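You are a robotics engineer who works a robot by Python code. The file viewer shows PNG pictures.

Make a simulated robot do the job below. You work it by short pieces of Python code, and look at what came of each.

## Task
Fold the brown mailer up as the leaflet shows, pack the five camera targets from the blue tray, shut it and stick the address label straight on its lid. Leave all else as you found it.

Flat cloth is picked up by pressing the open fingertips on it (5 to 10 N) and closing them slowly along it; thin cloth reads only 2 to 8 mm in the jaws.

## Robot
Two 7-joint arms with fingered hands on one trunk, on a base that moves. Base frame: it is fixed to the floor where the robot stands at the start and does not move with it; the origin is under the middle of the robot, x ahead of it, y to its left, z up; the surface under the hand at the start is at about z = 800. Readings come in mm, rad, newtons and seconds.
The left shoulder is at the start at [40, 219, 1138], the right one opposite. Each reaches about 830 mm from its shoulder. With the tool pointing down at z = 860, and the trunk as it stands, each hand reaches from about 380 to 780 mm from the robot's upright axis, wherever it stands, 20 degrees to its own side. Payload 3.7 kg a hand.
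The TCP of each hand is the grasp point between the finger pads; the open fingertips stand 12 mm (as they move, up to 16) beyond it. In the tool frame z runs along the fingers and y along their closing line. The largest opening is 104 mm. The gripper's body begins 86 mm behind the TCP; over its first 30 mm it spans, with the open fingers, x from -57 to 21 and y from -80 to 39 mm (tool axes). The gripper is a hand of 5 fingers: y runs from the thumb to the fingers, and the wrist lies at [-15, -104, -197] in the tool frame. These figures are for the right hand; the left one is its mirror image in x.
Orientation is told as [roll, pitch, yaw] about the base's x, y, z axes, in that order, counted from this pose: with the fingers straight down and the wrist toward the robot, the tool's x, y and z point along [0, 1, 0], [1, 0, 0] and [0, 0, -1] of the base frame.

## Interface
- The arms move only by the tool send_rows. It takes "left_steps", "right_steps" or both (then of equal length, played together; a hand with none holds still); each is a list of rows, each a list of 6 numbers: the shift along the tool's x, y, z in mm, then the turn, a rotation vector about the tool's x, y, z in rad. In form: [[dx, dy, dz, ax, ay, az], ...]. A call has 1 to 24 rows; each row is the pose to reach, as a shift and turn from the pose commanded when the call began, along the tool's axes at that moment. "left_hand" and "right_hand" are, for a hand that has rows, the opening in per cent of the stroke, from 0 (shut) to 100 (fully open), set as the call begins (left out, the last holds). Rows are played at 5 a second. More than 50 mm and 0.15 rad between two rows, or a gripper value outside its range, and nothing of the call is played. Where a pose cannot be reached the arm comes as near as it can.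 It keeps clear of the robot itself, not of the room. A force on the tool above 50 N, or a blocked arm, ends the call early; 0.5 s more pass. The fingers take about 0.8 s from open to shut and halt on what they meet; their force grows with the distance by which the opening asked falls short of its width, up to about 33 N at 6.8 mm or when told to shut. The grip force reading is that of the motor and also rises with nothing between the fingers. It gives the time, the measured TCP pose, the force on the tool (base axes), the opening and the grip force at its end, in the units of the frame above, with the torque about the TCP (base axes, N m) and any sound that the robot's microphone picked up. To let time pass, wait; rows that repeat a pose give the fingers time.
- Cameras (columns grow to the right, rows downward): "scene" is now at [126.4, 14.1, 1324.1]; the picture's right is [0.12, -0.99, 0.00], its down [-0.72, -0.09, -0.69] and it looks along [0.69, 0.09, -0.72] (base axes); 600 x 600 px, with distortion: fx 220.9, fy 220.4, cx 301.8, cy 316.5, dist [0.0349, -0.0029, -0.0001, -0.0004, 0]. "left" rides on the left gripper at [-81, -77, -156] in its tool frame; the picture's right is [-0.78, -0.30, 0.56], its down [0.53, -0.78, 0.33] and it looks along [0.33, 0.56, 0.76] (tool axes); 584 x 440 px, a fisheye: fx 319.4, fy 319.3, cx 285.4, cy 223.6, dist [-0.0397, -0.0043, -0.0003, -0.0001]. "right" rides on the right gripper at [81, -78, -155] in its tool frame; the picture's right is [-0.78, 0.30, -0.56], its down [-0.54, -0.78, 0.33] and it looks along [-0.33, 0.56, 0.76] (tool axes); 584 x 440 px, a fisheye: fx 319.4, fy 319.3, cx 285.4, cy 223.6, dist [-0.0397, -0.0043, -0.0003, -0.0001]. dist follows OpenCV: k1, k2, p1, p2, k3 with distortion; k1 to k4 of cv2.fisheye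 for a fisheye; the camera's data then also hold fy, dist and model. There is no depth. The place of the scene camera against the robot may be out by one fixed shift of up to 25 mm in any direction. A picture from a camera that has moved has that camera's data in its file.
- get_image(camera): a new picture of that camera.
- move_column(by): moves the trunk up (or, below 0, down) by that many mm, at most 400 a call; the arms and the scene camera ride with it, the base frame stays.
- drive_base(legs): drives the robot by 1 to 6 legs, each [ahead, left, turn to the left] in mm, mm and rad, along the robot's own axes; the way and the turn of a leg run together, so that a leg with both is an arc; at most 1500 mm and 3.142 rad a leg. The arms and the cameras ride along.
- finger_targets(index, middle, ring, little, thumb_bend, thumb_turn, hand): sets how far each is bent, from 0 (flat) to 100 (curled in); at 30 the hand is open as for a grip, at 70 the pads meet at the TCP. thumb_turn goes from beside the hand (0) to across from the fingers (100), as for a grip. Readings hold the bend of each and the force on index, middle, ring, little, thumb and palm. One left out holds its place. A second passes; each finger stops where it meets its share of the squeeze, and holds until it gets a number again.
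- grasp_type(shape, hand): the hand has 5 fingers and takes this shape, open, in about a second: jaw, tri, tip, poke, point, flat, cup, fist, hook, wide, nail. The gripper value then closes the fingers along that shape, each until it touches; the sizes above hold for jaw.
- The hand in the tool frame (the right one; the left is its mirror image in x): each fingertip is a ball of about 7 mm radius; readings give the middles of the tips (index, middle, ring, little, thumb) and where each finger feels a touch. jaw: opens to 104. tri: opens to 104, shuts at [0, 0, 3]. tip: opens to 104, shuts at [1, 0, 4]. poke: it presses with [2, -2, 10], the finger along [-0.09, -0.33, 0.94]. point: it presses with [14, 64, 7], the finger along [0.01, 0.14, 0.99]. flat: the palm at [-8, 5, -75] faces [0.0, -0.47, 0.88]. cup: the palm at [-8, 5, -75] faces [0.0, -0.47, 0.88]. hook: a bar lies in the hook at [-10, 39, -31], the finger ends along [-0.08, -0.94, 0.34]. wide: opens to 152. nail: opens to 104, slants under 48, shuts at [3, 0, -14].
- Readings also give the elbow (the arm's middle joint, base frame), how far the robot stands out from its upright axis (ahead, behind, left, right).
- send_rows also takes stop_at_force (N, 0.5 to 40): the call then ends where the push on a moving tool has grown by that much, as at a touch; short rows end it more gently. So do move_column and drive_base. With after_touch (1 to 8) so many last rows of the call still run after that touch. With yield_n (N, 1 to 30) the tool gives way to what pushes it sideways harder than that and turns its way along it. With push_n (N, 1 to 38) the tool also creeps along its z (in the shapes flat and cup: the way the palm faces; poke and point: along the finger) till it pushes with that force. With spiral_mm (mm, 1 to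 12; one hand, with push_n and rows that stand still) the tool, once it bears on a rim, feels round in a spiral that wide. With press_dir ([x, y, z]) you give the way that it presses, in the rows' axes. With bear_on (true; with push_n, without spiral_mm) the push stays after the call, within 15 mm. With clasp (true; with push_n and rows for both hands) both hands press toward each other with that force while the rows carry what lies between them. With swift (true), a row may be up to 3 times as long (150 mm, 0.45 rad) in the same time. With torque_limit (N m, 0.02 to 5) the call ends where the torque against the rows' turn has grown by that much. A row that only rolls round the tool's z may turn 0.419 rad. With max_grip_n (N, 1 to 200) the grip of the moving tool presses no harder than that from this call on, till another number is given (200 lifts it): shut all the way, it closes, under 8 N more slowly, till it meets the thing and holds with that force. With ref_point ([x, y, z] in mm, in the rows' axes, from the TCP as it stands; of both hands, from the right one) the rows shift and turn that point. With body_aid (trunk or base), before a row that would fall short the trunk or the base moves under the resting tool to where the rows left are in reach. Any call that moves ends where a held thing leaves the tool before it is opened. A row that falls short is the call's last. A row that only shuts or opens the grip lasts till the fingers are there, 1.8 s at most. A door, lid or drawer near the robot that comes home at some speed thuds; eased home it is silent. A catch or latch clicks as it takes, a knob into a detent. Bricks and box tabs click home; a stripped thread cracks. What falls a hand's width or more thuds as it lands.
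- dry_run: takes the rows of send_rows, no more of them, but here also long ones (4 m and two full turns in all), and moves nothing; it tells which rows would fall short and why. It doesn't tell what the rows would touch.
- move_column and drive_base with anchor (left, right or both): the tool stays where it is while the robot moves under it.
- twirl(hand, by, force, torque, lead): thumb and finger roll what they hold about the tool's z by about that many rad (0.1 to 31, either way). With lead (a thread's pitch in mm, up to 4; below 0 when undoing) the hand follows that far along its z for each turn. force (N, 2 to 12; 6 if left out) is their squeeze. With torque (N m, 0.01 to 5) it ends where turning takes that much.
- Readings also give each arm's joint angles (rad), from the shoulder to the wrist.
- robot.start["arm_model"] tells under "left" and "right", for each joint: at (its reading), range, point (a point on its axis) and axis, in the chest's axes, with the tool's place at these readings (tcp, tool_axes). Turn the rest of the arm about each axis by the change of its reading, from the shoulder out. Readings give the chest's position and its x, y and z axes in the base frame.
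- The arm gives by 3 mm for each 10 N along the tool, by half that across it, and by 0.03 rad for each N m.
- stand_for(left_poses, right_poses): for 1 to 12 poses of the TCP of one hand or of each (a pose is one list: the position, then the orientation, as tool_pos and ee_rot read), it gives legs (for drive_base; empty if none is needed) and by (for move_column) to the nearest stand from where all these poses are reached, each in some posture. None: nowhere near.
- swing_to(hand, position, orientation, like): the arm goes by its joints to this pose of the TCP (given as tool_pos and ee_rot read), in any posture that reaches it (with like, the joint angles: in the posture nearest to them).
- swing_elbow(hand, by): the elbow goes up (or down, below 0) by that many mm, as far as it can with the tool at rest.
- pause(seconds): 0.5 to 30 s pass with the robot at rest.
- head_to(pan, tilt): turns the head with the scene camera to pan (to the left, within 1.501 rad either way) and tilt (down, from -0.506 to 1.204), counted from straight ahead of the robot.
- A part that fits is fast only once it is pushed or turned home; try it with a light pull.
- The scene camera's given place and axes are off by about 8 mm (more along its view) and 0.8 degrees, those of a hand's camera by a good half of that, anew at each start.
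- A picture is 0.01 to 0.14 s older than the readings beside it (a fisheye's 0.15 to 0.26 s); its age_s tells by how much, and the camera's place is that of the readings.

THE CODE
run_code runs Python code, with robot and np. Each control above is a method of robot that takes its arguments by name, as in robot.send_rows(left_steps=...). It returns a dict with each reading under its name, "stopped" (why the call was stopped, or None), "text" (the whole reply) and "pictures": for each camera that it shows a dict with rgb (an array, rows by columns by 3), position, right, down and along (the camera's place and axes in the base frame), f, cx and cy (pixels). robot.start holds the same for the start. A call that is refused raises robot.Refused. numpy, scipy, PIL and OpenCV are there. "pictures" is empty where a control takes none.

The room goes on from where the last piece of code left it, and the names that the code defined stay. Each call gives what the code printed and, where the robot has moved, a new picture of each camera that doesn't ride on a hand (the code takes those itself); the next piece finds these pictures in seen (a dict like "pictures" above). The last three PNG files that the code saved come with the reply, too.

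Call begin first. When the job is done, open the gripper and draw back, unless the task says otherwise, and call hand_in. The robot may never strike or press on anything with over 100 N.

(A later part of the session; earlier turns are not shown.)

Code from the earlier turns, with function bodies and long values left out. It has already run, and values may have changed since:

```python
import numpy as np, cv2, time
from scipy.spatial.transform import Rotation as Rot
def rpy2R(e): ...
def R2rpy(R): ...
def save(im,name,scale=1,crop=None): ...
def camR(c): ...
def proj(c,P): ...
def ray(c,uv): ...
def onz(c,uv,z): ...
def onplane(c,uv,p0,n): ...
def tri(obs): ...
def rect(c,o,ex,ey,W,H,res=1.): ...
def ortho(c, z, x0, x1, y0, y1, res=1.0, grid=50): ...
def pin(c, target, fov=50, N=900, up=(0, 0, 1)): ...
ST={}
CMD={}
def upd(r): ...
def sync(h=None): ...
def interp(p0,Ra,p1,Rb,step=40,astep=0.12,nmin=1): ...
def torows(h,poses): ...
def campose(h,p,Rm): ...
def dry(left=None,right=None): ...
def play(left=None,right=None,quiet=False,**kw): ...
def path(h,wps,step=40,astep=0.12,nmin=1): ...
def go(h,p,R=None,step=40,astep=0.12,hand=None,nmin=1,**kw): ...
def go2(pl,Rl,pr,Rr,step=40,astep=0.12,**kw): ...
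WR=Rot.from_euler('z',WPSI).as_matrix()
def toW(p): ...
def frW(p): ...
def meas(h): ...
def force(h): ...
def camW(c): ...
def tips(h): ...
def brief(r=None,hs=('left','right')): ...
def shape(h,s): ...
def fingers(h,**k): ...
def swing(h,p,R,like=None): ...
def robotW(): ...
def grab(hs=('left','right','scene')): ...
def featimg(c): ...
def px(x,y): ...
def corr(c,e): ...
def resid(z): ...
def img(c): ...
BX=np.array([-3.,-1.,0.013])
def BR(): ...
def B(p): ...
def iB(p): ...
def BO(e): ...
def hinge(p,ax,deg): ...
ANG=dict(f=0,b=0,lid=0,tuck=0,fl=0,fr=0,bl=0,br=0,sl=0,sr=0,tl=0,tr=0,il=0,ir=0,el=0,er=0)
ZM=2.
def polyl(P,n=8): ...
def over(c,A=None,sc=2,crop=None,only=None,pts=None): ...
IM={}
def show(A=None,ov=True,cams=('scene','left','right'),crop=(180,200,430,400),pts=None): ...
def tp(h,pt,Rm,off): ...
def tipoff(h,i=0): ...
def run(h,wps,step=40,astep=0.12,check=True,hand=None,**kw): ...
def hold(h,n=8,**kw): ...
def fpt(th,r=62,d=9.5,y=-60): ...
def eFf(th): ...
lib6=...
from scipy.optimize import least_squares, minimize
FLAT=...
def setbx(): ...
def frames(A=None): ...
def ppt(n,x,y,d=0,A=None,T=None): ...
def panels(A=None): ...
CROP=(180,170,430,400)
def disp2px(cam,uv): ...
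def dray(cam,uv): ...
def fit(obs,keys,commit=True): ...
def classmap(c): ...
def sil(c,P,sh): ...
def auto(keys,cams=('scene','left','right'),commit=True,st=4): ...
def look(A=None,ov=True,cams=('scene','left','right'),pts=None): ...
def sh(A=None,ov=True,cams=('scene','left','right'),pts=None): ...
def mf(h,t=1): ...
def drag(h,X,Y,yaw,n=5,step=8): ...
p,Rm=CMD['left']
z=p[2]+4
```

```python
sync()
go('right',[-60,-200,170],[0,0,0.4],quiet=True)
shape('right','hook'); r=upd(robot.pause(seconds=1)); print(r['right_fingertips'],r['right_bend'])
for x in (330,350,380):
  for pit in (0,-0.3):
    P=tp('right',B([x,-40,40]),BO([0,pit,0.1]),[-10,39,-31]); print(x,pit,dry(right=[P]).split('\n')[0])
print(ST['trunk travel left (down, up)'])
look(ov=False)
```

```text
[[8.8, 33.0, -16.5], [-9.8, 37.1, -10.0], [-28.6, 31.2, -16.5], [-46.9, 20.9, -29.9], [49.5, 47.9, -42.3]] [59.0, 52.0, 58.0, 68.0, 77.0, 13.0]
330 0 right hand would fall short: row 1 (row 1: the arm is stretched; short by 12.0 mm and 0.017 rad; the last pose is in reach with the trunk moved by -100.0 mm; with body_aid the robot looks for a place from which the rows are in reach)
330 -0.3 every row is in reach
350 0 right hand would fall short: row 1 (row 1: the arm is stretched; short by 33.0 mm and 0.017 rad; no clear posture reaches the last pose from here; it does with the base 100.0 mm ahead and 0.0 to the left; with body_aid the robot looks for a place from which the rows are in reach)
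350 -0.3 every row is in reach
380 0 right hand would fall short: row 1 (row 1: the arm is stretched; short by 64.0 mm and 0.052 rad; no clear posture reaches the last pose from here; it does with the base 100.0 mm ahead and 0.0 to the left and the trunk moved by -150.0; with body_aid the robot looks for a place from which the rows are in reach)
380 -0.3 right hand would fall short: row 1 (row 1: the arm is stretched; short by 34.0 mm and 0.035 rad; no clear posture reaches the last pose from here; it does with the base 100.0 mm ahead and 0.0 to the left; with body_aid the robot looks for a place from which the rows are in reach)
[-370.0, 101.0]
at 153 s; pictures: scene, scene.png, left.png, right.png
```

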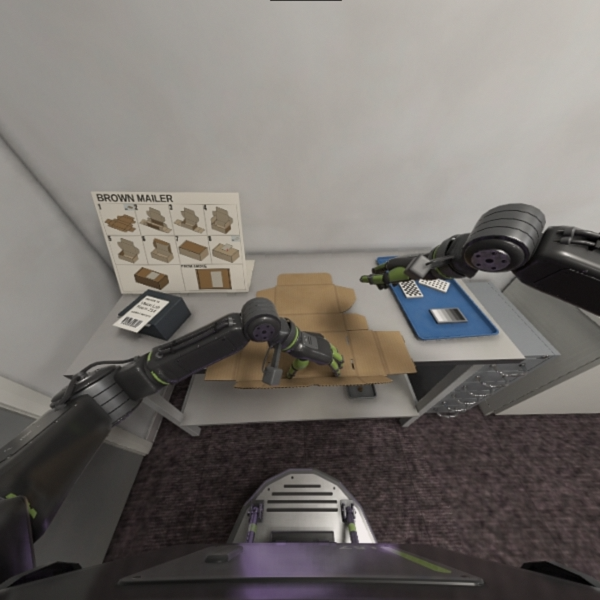

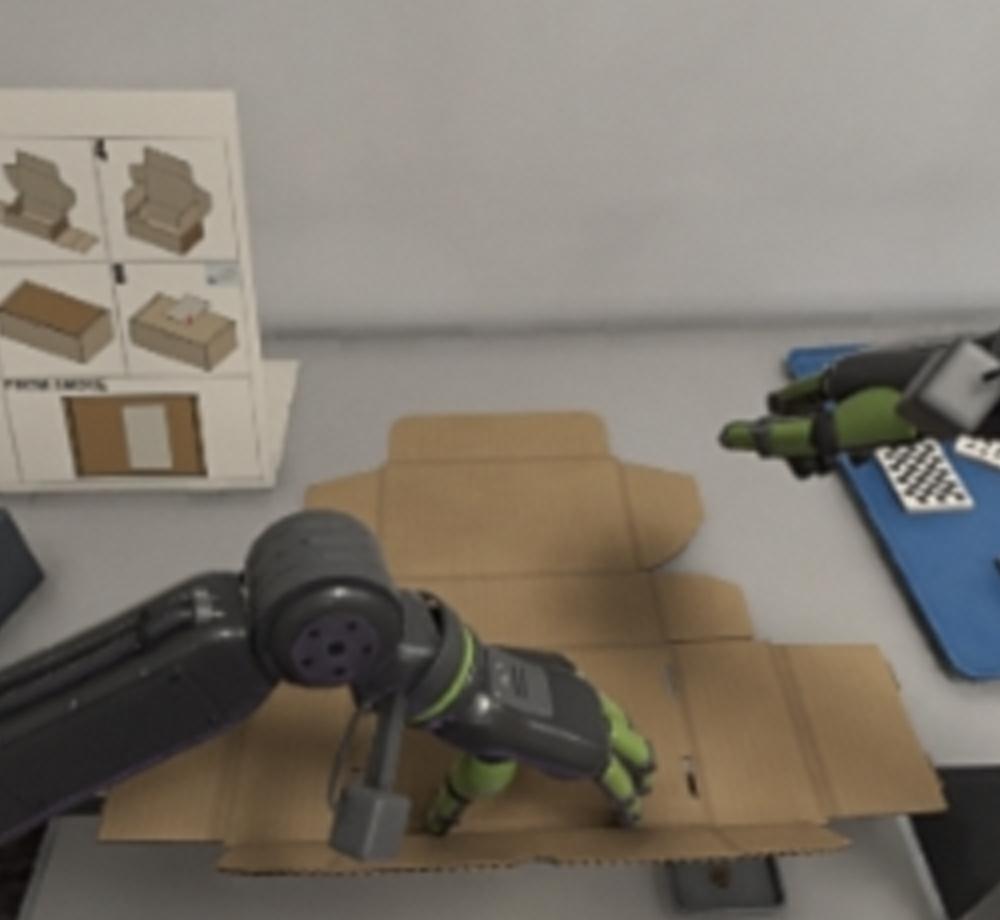

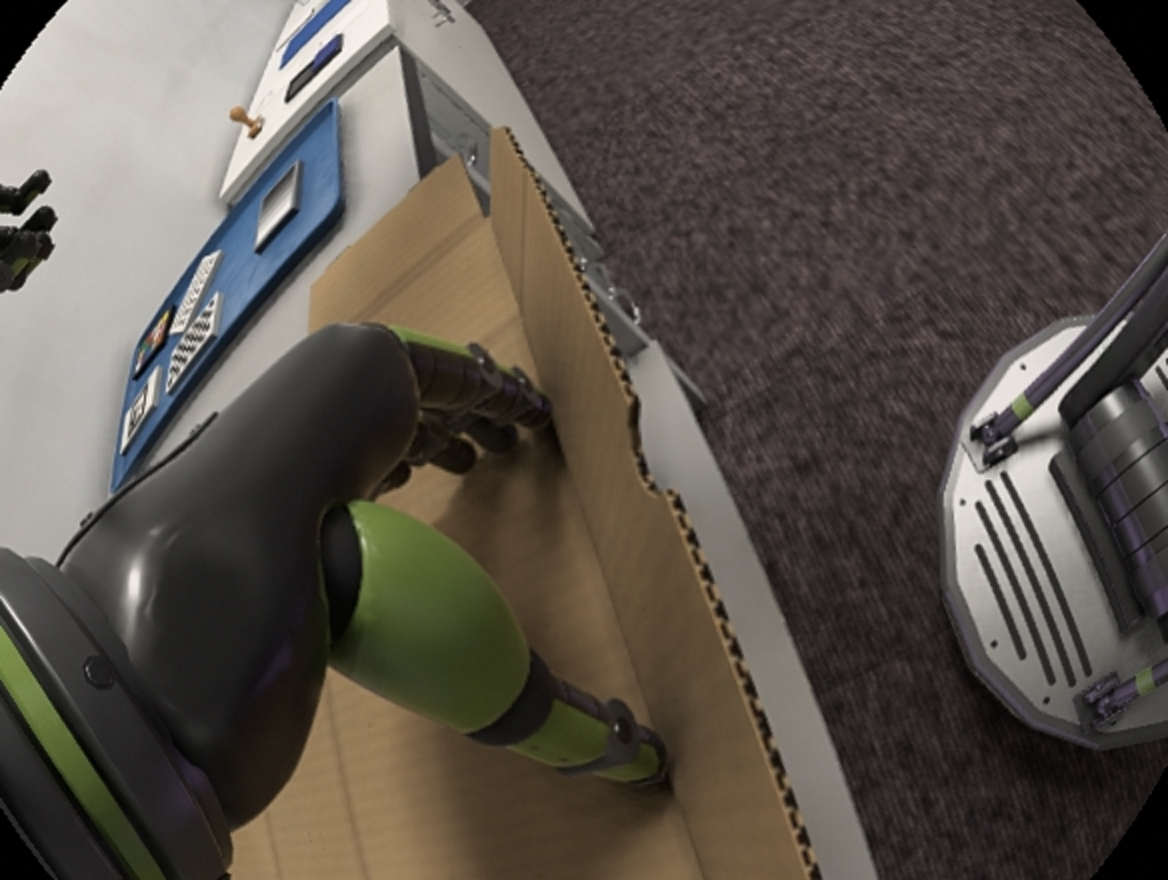

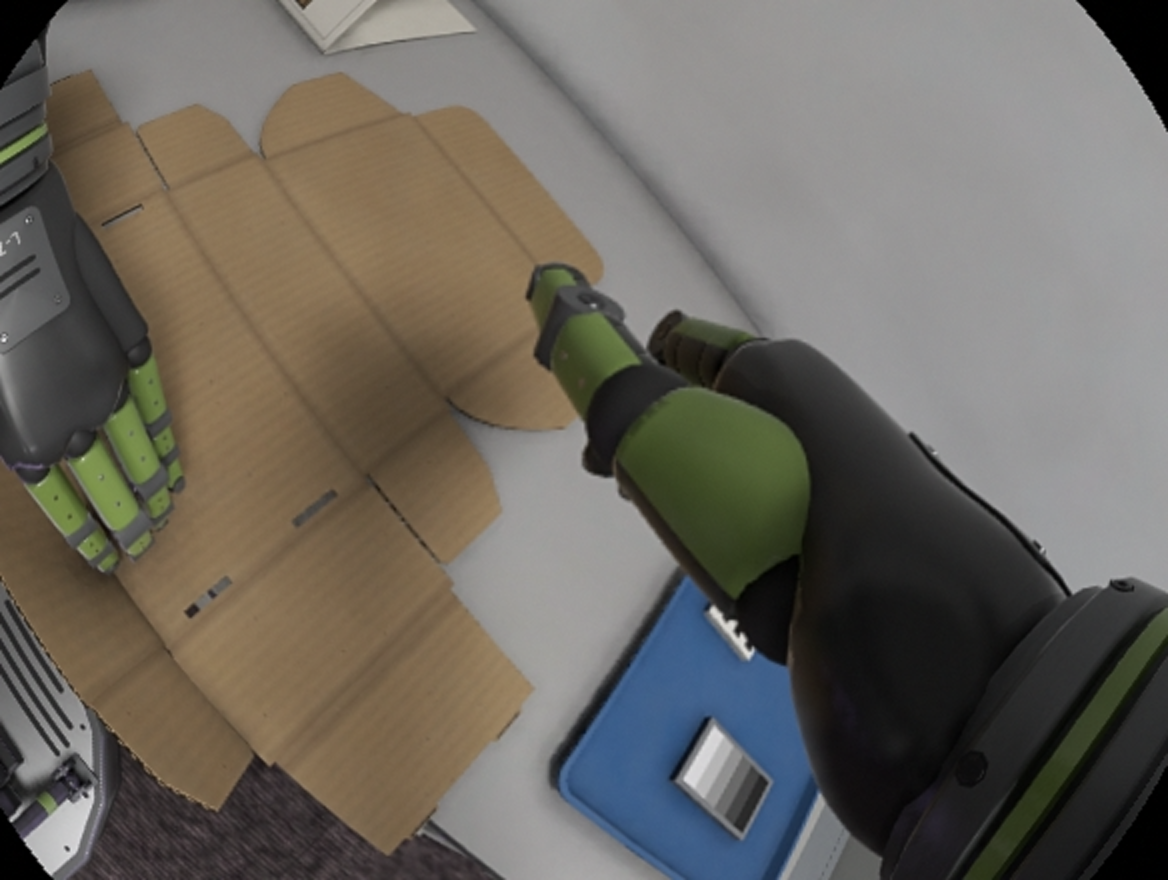

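```python
sync(); p,Rm=CMD['left']
go('left',p+[5,0,4],quiet=True)
r=upd(robot.drive_base(legs=[[50,0,0]],anchor='both')); print(r['stopped'],robotW()); sync()
fingers('right',little=0)
go('left',B([-64,0,14]),BO([0,0,-1.52]),step=5); sync(); 
p0,R0l=B([-64,0,13]),BO([0,0,-1.52]); piv=B([-33.5,0,0])
def seesaw(a):
    Q=Rot.from_rotvec(BR()@[0,-np.radians(a),0]).as_matrix(); return (piv+Q@(p0-piv)+[0,0,-1.0*(a>0)],Q@R0l)
run('left',[seesaw(a) for a in (2,4,6,8,10,12,14,16)],step=5,astep=0.04)
look(ov=False); print(ST['right_fingertips'])
ANG.update(pitch=-14,Z=8,b=-5); auto(['X','Y','yaw','pitch','Z','b','f']); sh()
```

```text
None [-485.2   -4.7    0. ]
t=160.0
 left p=[-157.5  -28.2   15.7] rpy=[-0.0, -0.0, -1.47] F=[0.1 0.8 2.5] w=96.2 ff=[0.0, 1.7, 0.1, 0.1, 0.1, 0.1] err=2.4
t=162.5
 left p=[-161.3  -26.8    5.6] rpy=[0.29, -0.02, -1.47] F=[-0.1  0.7  4.2] w=96.2 ff=[0.0, 4.4, 0.1, 0.0, 0.2, 0.1] err=2.6
[[8.8, 33.0, -16.5], [-9.8, 37.1, -10.0], [-28.6, 31.2, -16.5], [-53.7, 74.9, -36.3], [49.5, 47.9, -42.3]]
{'X': -98.0, 'Y': -23.5, 'yaw': 2.8, 'pitch': -19.2, 'Z': 11.5, 'b': -5.0, 'f': 55.5} loss 23631 -> 12649
at 163 s; pictures: scene, scene.png, left.png, right.png
```

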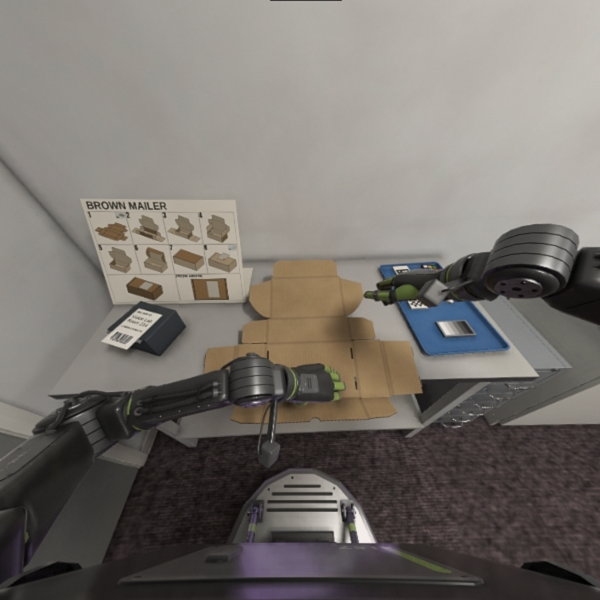

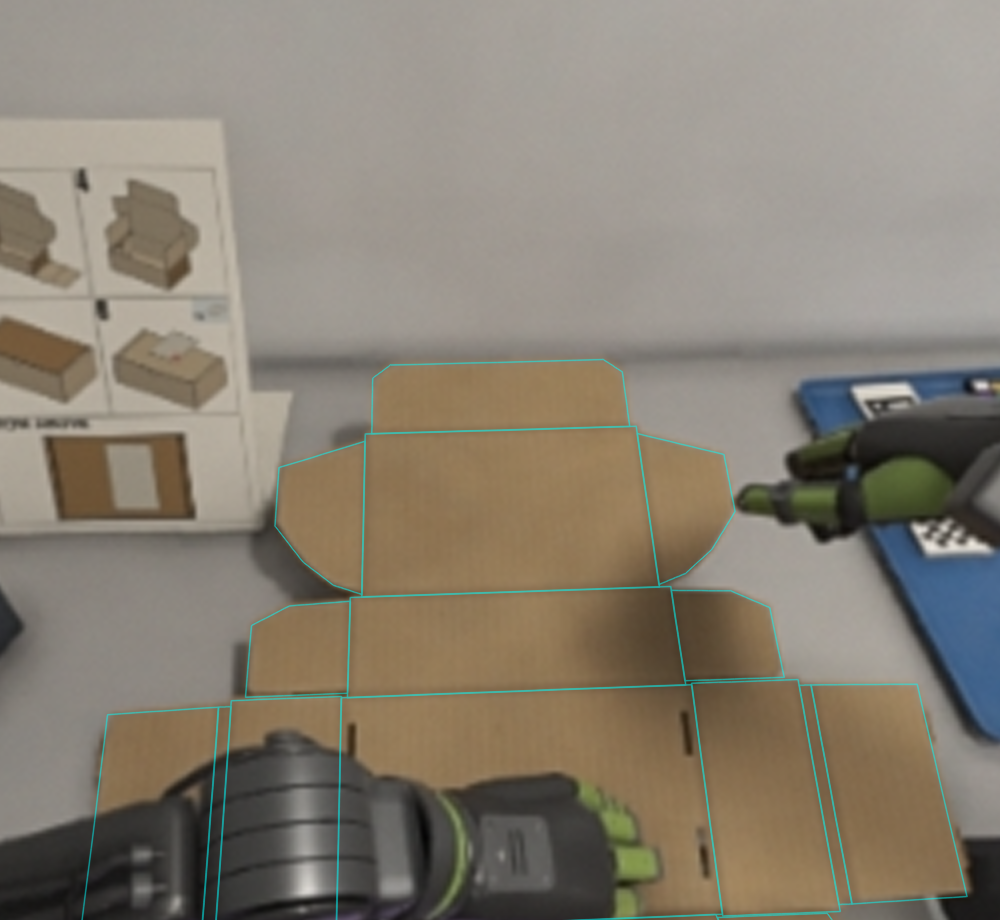

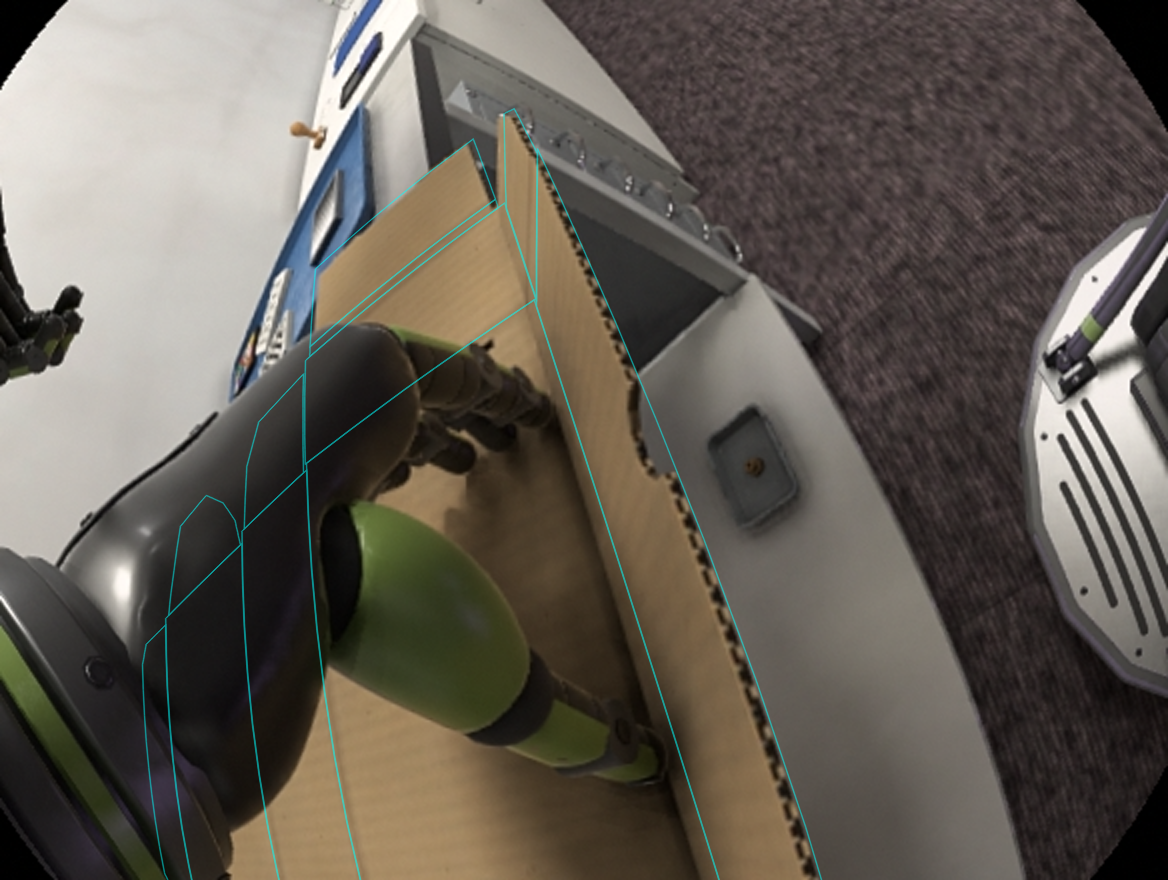

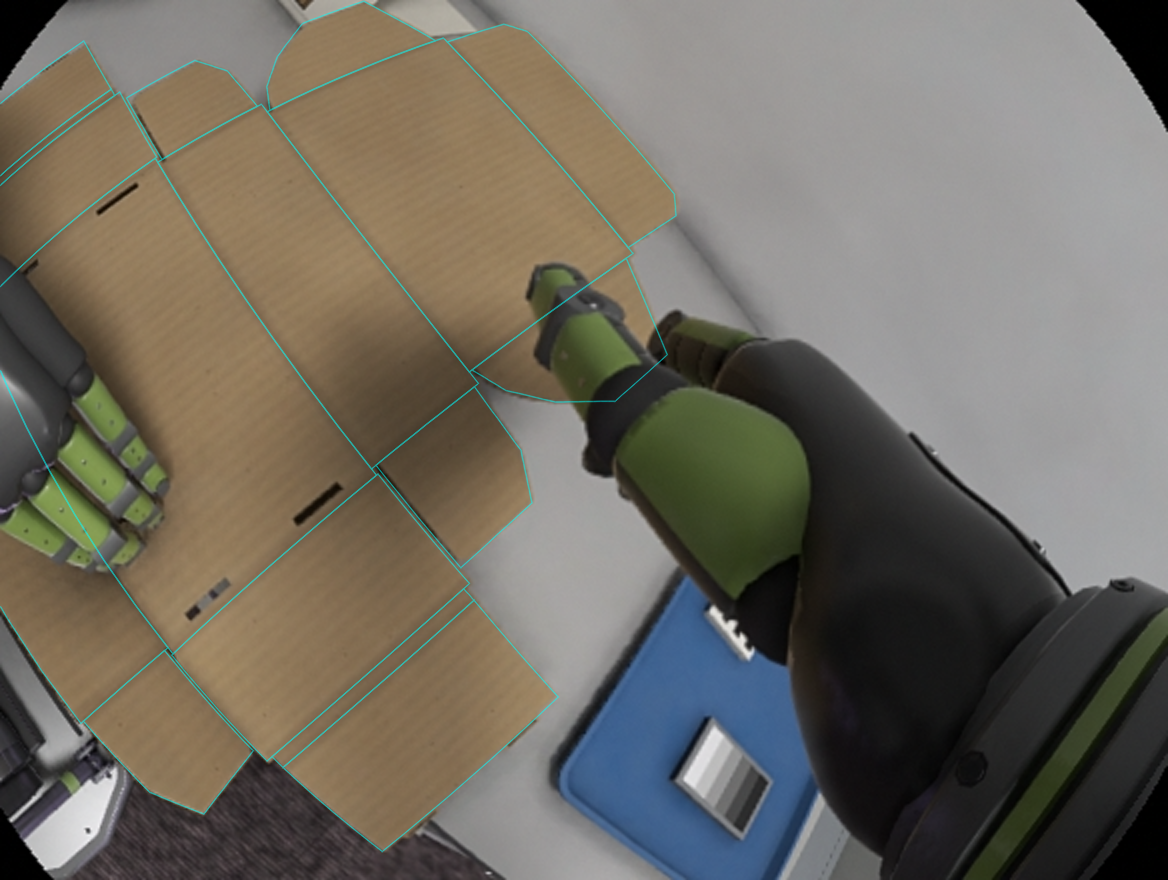

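```python
CROP=(170,150,440,430)
E=ppt('tuck',353,-35); print(E)
Rh=BO([0,-0.05,0.0]); sync('right')
run('right',[tp('right',E,Rh,[-10,0,40]),tp('right',E,Rh,[-10,12,10]),tp('right',E,Rh,[-10,12,-29])],step=25)
run('right',[tp('right',E,Rh,[-10,42,-29])],step=8)
print(tips('right'))
look()
```

```text
[243.1 -41.9 106. ]
t=169.4
 right p=[233.4 -34.8  76.2] rpy=[0.0, -0.05, 0.05] F=[ 0.4  0.4 -0.5] w=35.9 ff=[0.0, 0.0, 0.0, 0.0, 0.0, 0.0] err=2.8
t=170.9
 right p=[204.2 -36.5  75.3] rpy=[0.0, -0.05, 0.05] F=[ 0.   0.2 -0.4] w=35.9 ff=[0.0, 0.0, 0.1, 0.1, 0.0, 0.0] err=3.4
[[235.9 -26.1  93.4]
 [241.2 -44.5  87.1]
 [236.  -63.6  93.3]
 [279.8 -86.5 115.2]
 [247.5  15.2 119.9]]
at 171 s; pictures: scene, scene.png, left.png, right.png
```

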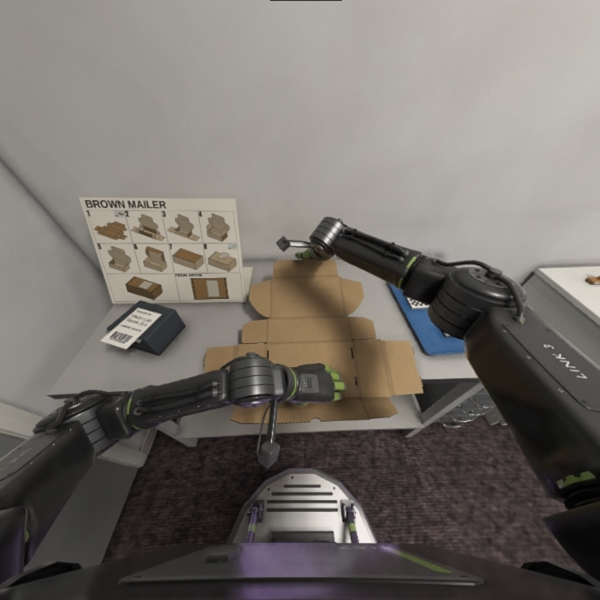

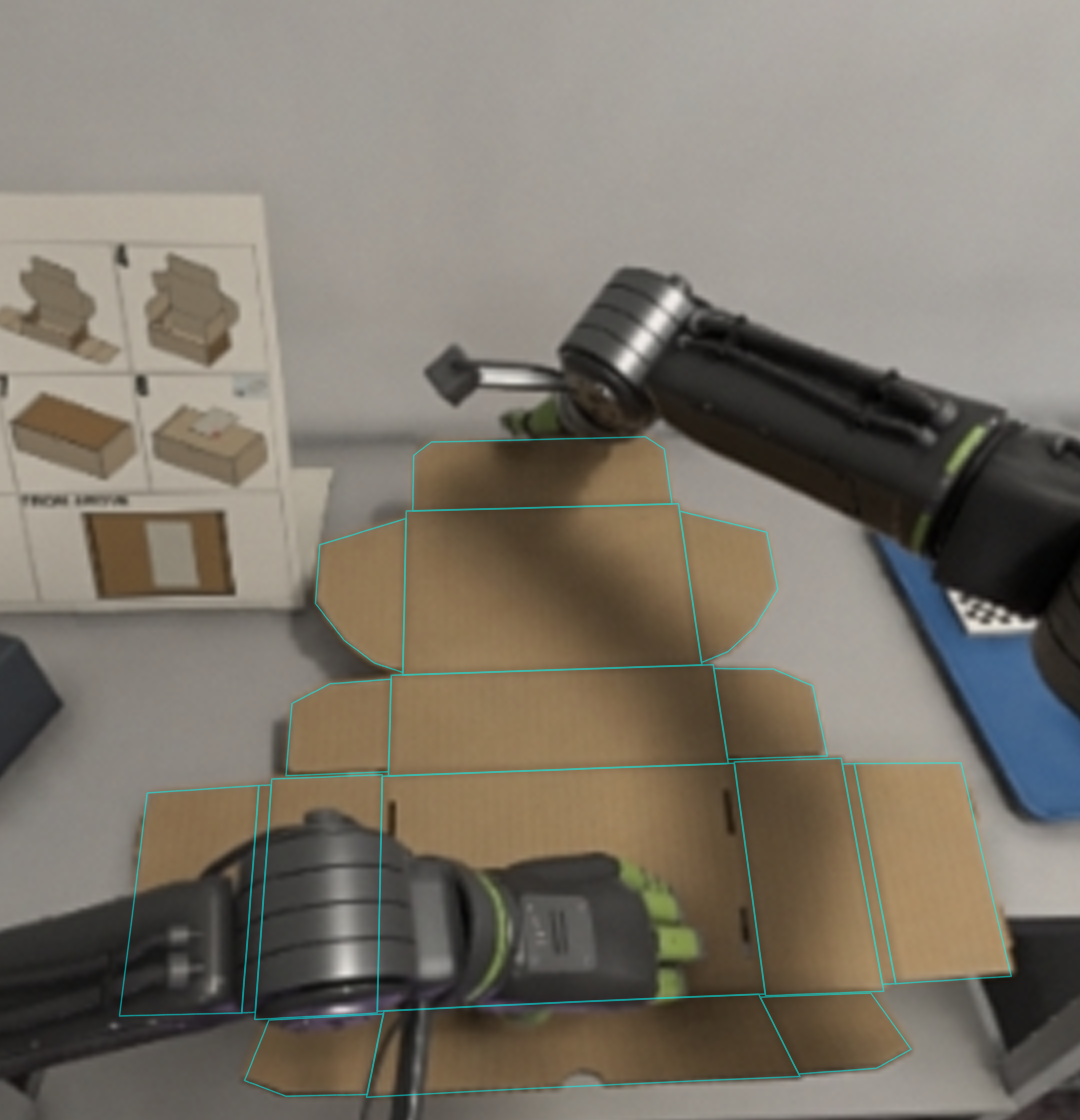

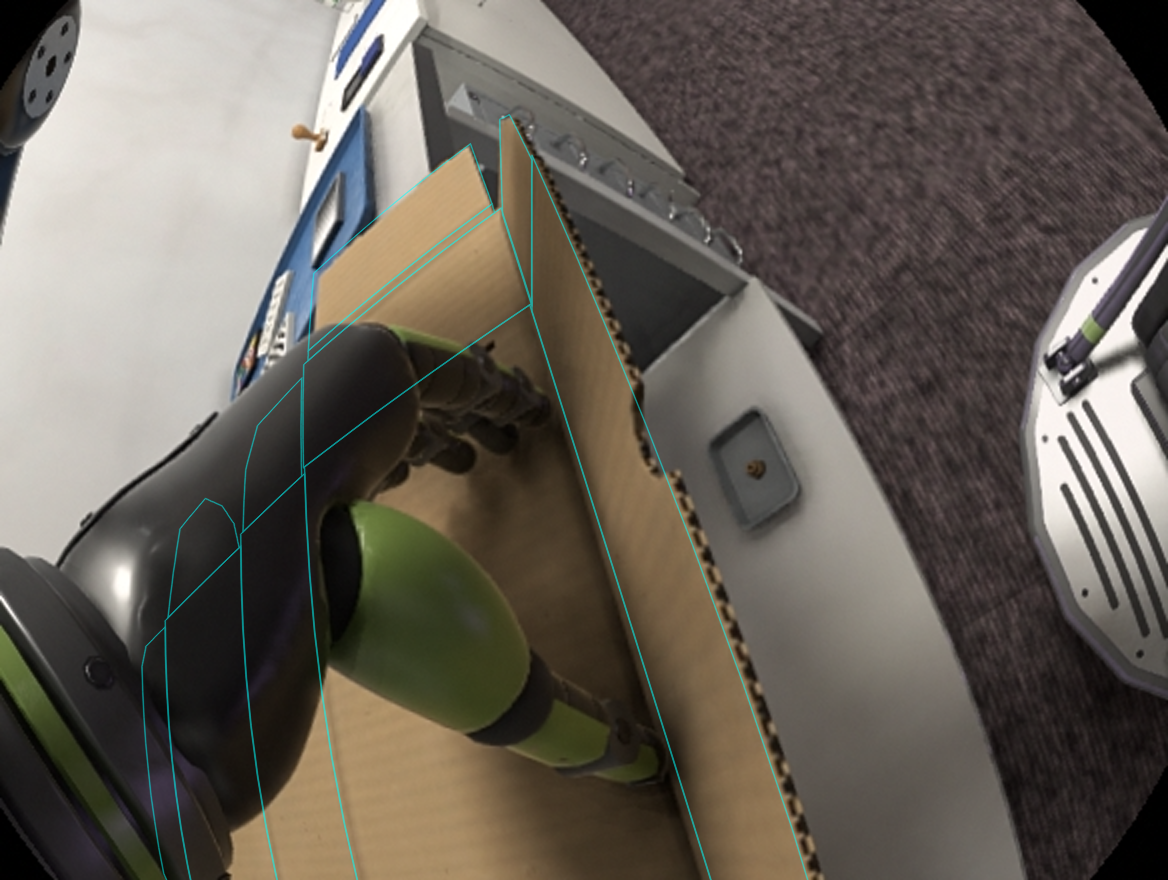

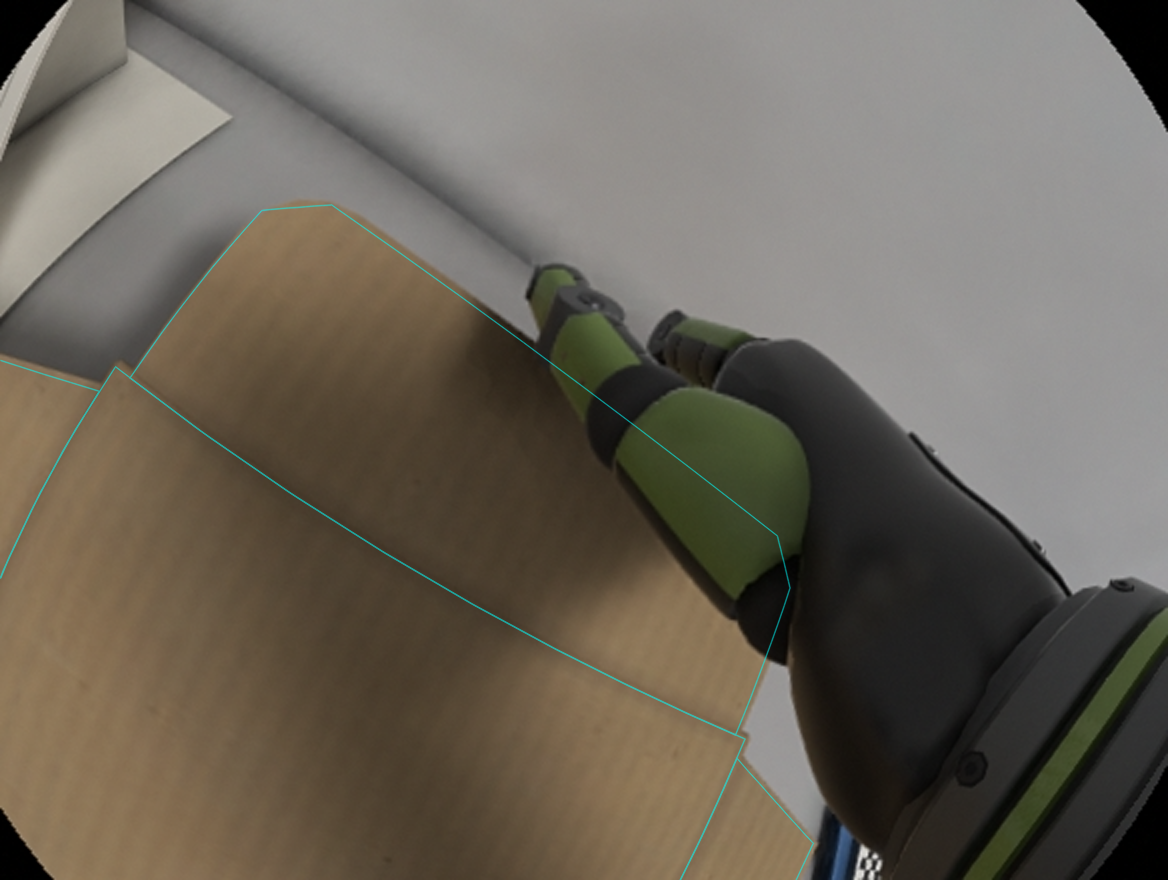

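```python
sync()
ANG.update(X=-95.5,Y=-24,yaw=2.9,pitch=0,Z=0); setbx()
pr,Rr=CMD['right']
go('right',pr+[-3,0,0],quiet=True)
run('left',[seesaw(10),(B([-55,0,20]),BO([0.1,0,-1.52])),(B([-25,15,38]),BO([0,0,-1.52])),(B([2,25,40]),BO([0,0,-1.52]))],step=8,astep=0.05)
sync()
pr,Rr=CMD['right']
go2(B([2,25,16]),BO([0,0,-1.52]),pr+[-3,0,0],Rr,step=4)
hold('left',14)
ANG.update(b=13,lid=9,tuck=3)
look(); auto(['X','Y','yaw','b','lid','tuck']); sh()
```

```text
t=177.5
 left p=[-95.1   2.2  35.1] rpy=[-0.01, 0.02, -1.47] F=[-0.1 -0.4 -0.4] w=95.7 ff=[0.0, 0.0, 0.1, 0.0, 0.0, 0.0] err=5.1
t=179.2
 left p=[-93.5   2.4  18.7] rpy=[-0.0, -0.0, -1.46] F=[0.3 1.4 4.2] w=96.1 ff=[0.1, 4.1, 0.0, 0.1, 0.0, 0.0] err=3.3
 right p=[198.6 -35.7  75.2] rpy=[0.0, -0.05, 0.05] F=[ 1.   0.1 -1.3] w=35.9 ff=[0.6, 0.0, 0.3, 0.0, 0.0, 0.1] err=1.4
t=180.6
 left p=[-92.5  -1.2  12.2] rpy=[0.0, -0.02, -1.47] F=[ 0.7  3.7 12.8] w=95.1 ff=[0.0, 11.5, 0.0, 0.0, 0.8, 0.0] err=0.0
{'X': -101.5, 'Y': -24.5, 'yaw': 2.9, 'b': 13.0, 'lid': 13.0, 'tuck': -2.0} loss 17413 -> 10524
at 181 s; pictures: scene, scene.png, left.png, right.png
```

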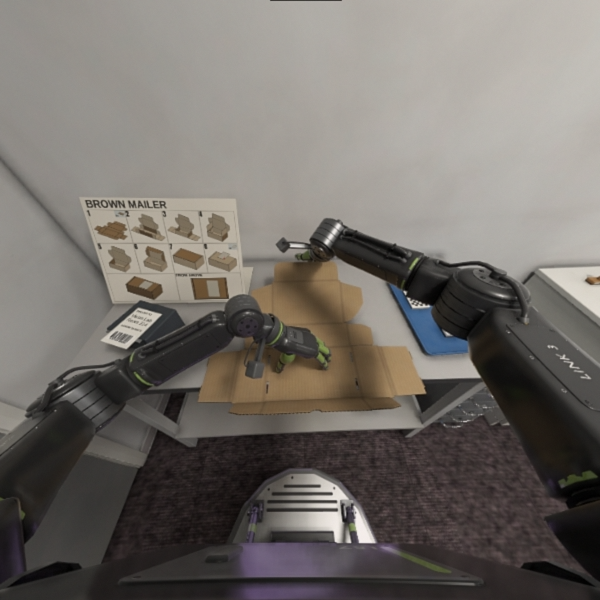

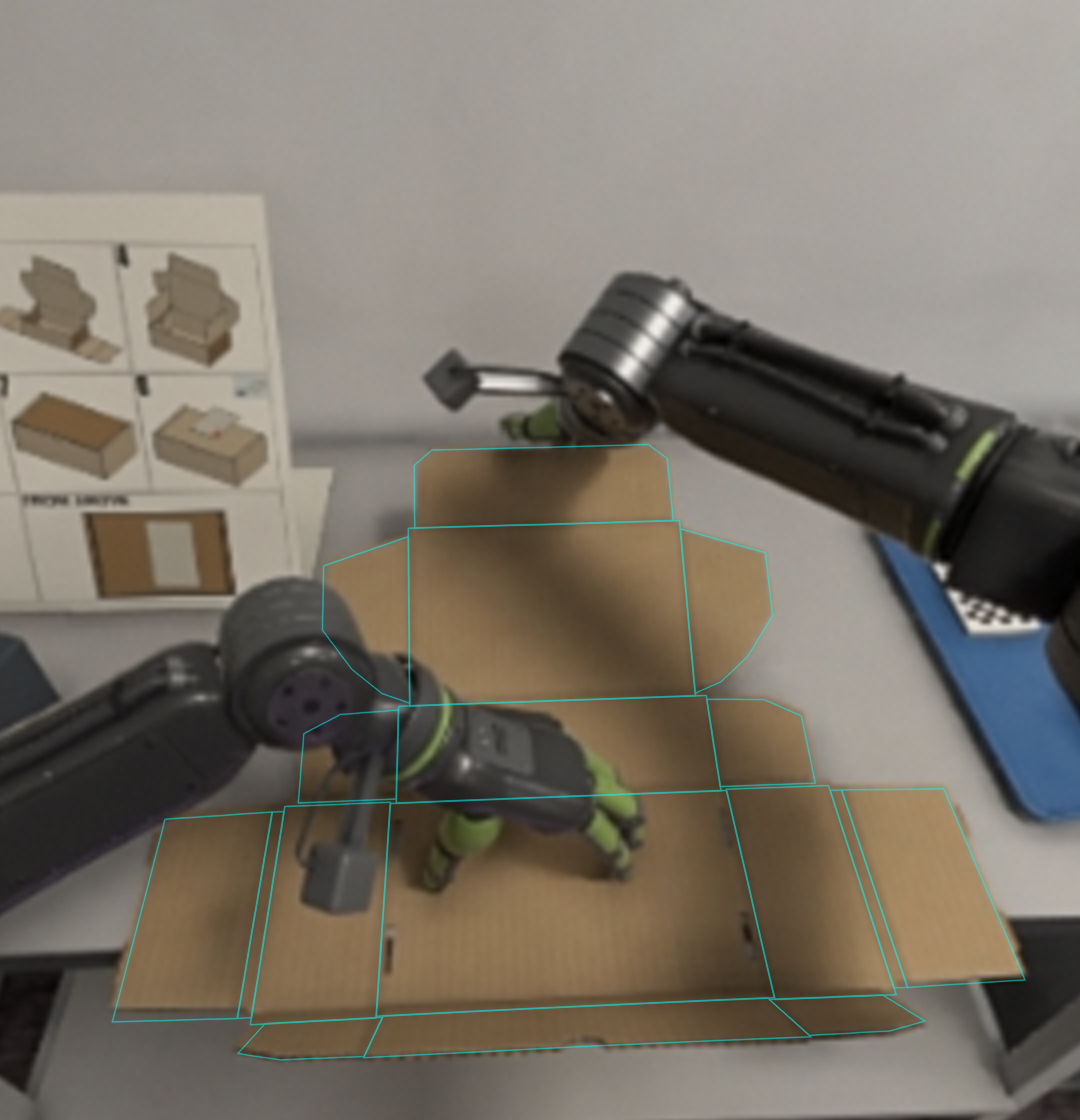

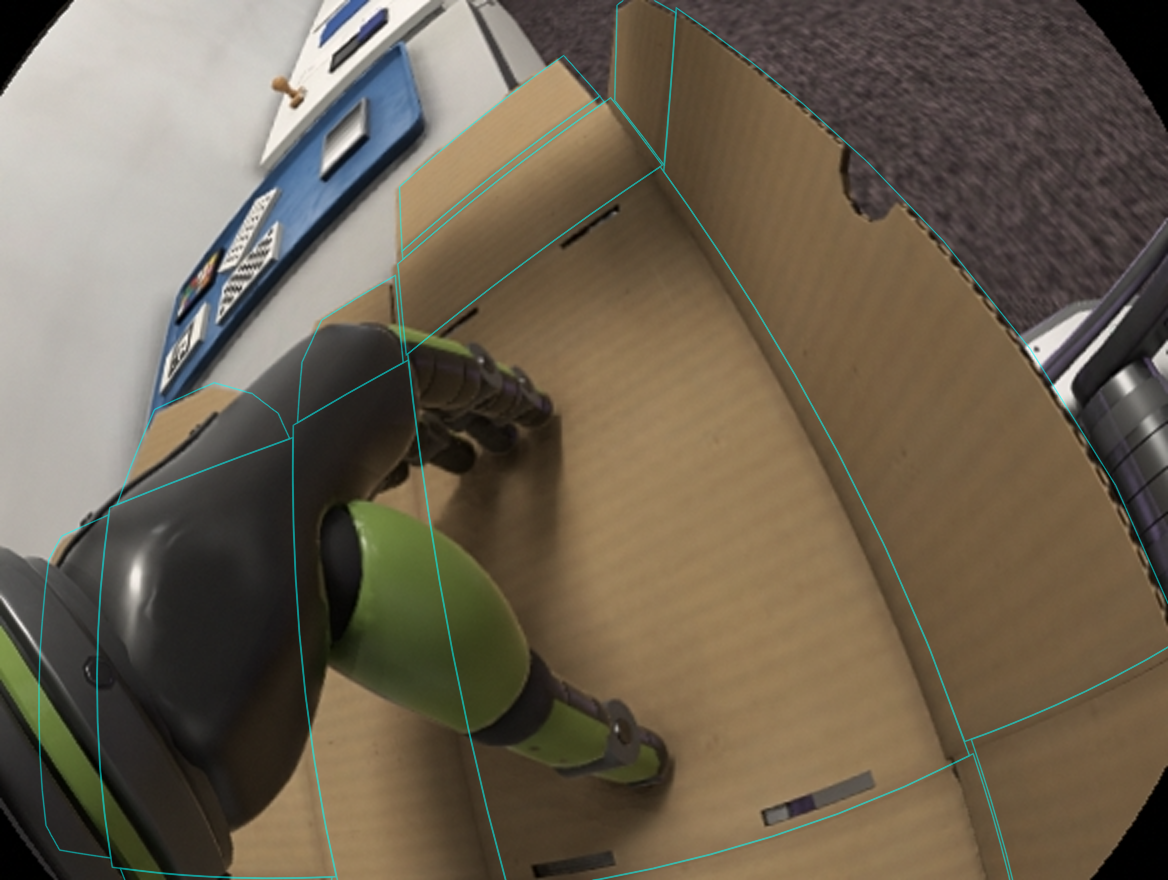

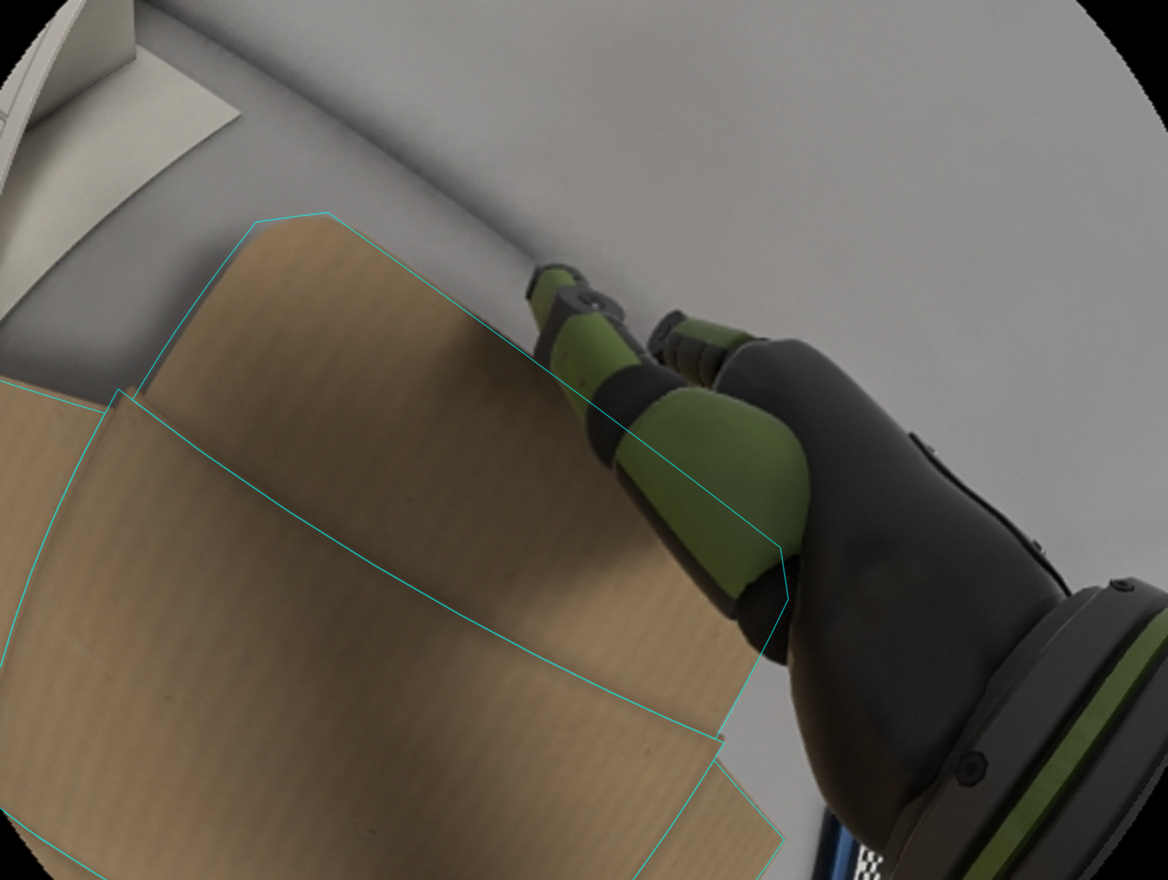

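```python
ANG.update(X=-100.5,Y=-25); setbx()
fingers('right',thumb_bend=15,thumb_turn=0)
FH=[-10,34,-14]
def hookpose(b,lid,tuck,phi,s,y=-35):
    A=dict(b=b,lid=lid,tuck=tuck)
    return tp('right',ppt('tuck',353-s,y,-9,A),BO([0,-np.radians(phi),0]),FH)
sync('right'); print(CMD['right'][0],hookpose(13,10,3,3,14)[0])
wp=[hookpose(18,14,4,6,16),hookpose(24,18,6,10,18),hookpose(30,22,7,14,20),hookpose(38,22,7,17,22),hookpose(46,22,7,20,23),hookpose(54,22,7,20,24),hookpose(60,22,7,20,25)]
run('right',wp,step=18)
print(mf('right'),ST['right_finger forces'])
ANG.update(b=60,lid=22,tuck=7)
look(); auto(['X','Y','yaw','b','lid','tuck']); sh()
```

```text
[197.5 -35.3  76.2] [191.7 -35.2  72.7]
t=187.8
 right p=[ 11.2 -45.2 220.8] rpy=[0.0, -0.35, 0.05] F=[ 0.  -0.1  0.5] w=127.4 ff=[0.2, 0.0, 0.8, 0.0, 0.0, 0.0] err=1.4
[ 0.7 -0.1 -0.1] [0.2, 0.0, 0.9, 0.0, 0.0, 0.0]
{'X': -102.5, 'Y': -25.5, 'yaw': 2.9, 'b': 64.0, 'lid': 16.0, 'tuck': 7.0} loss 11594 -> 9028
at 189 s; pictures: scene, scene.png, left.png, right.png
```

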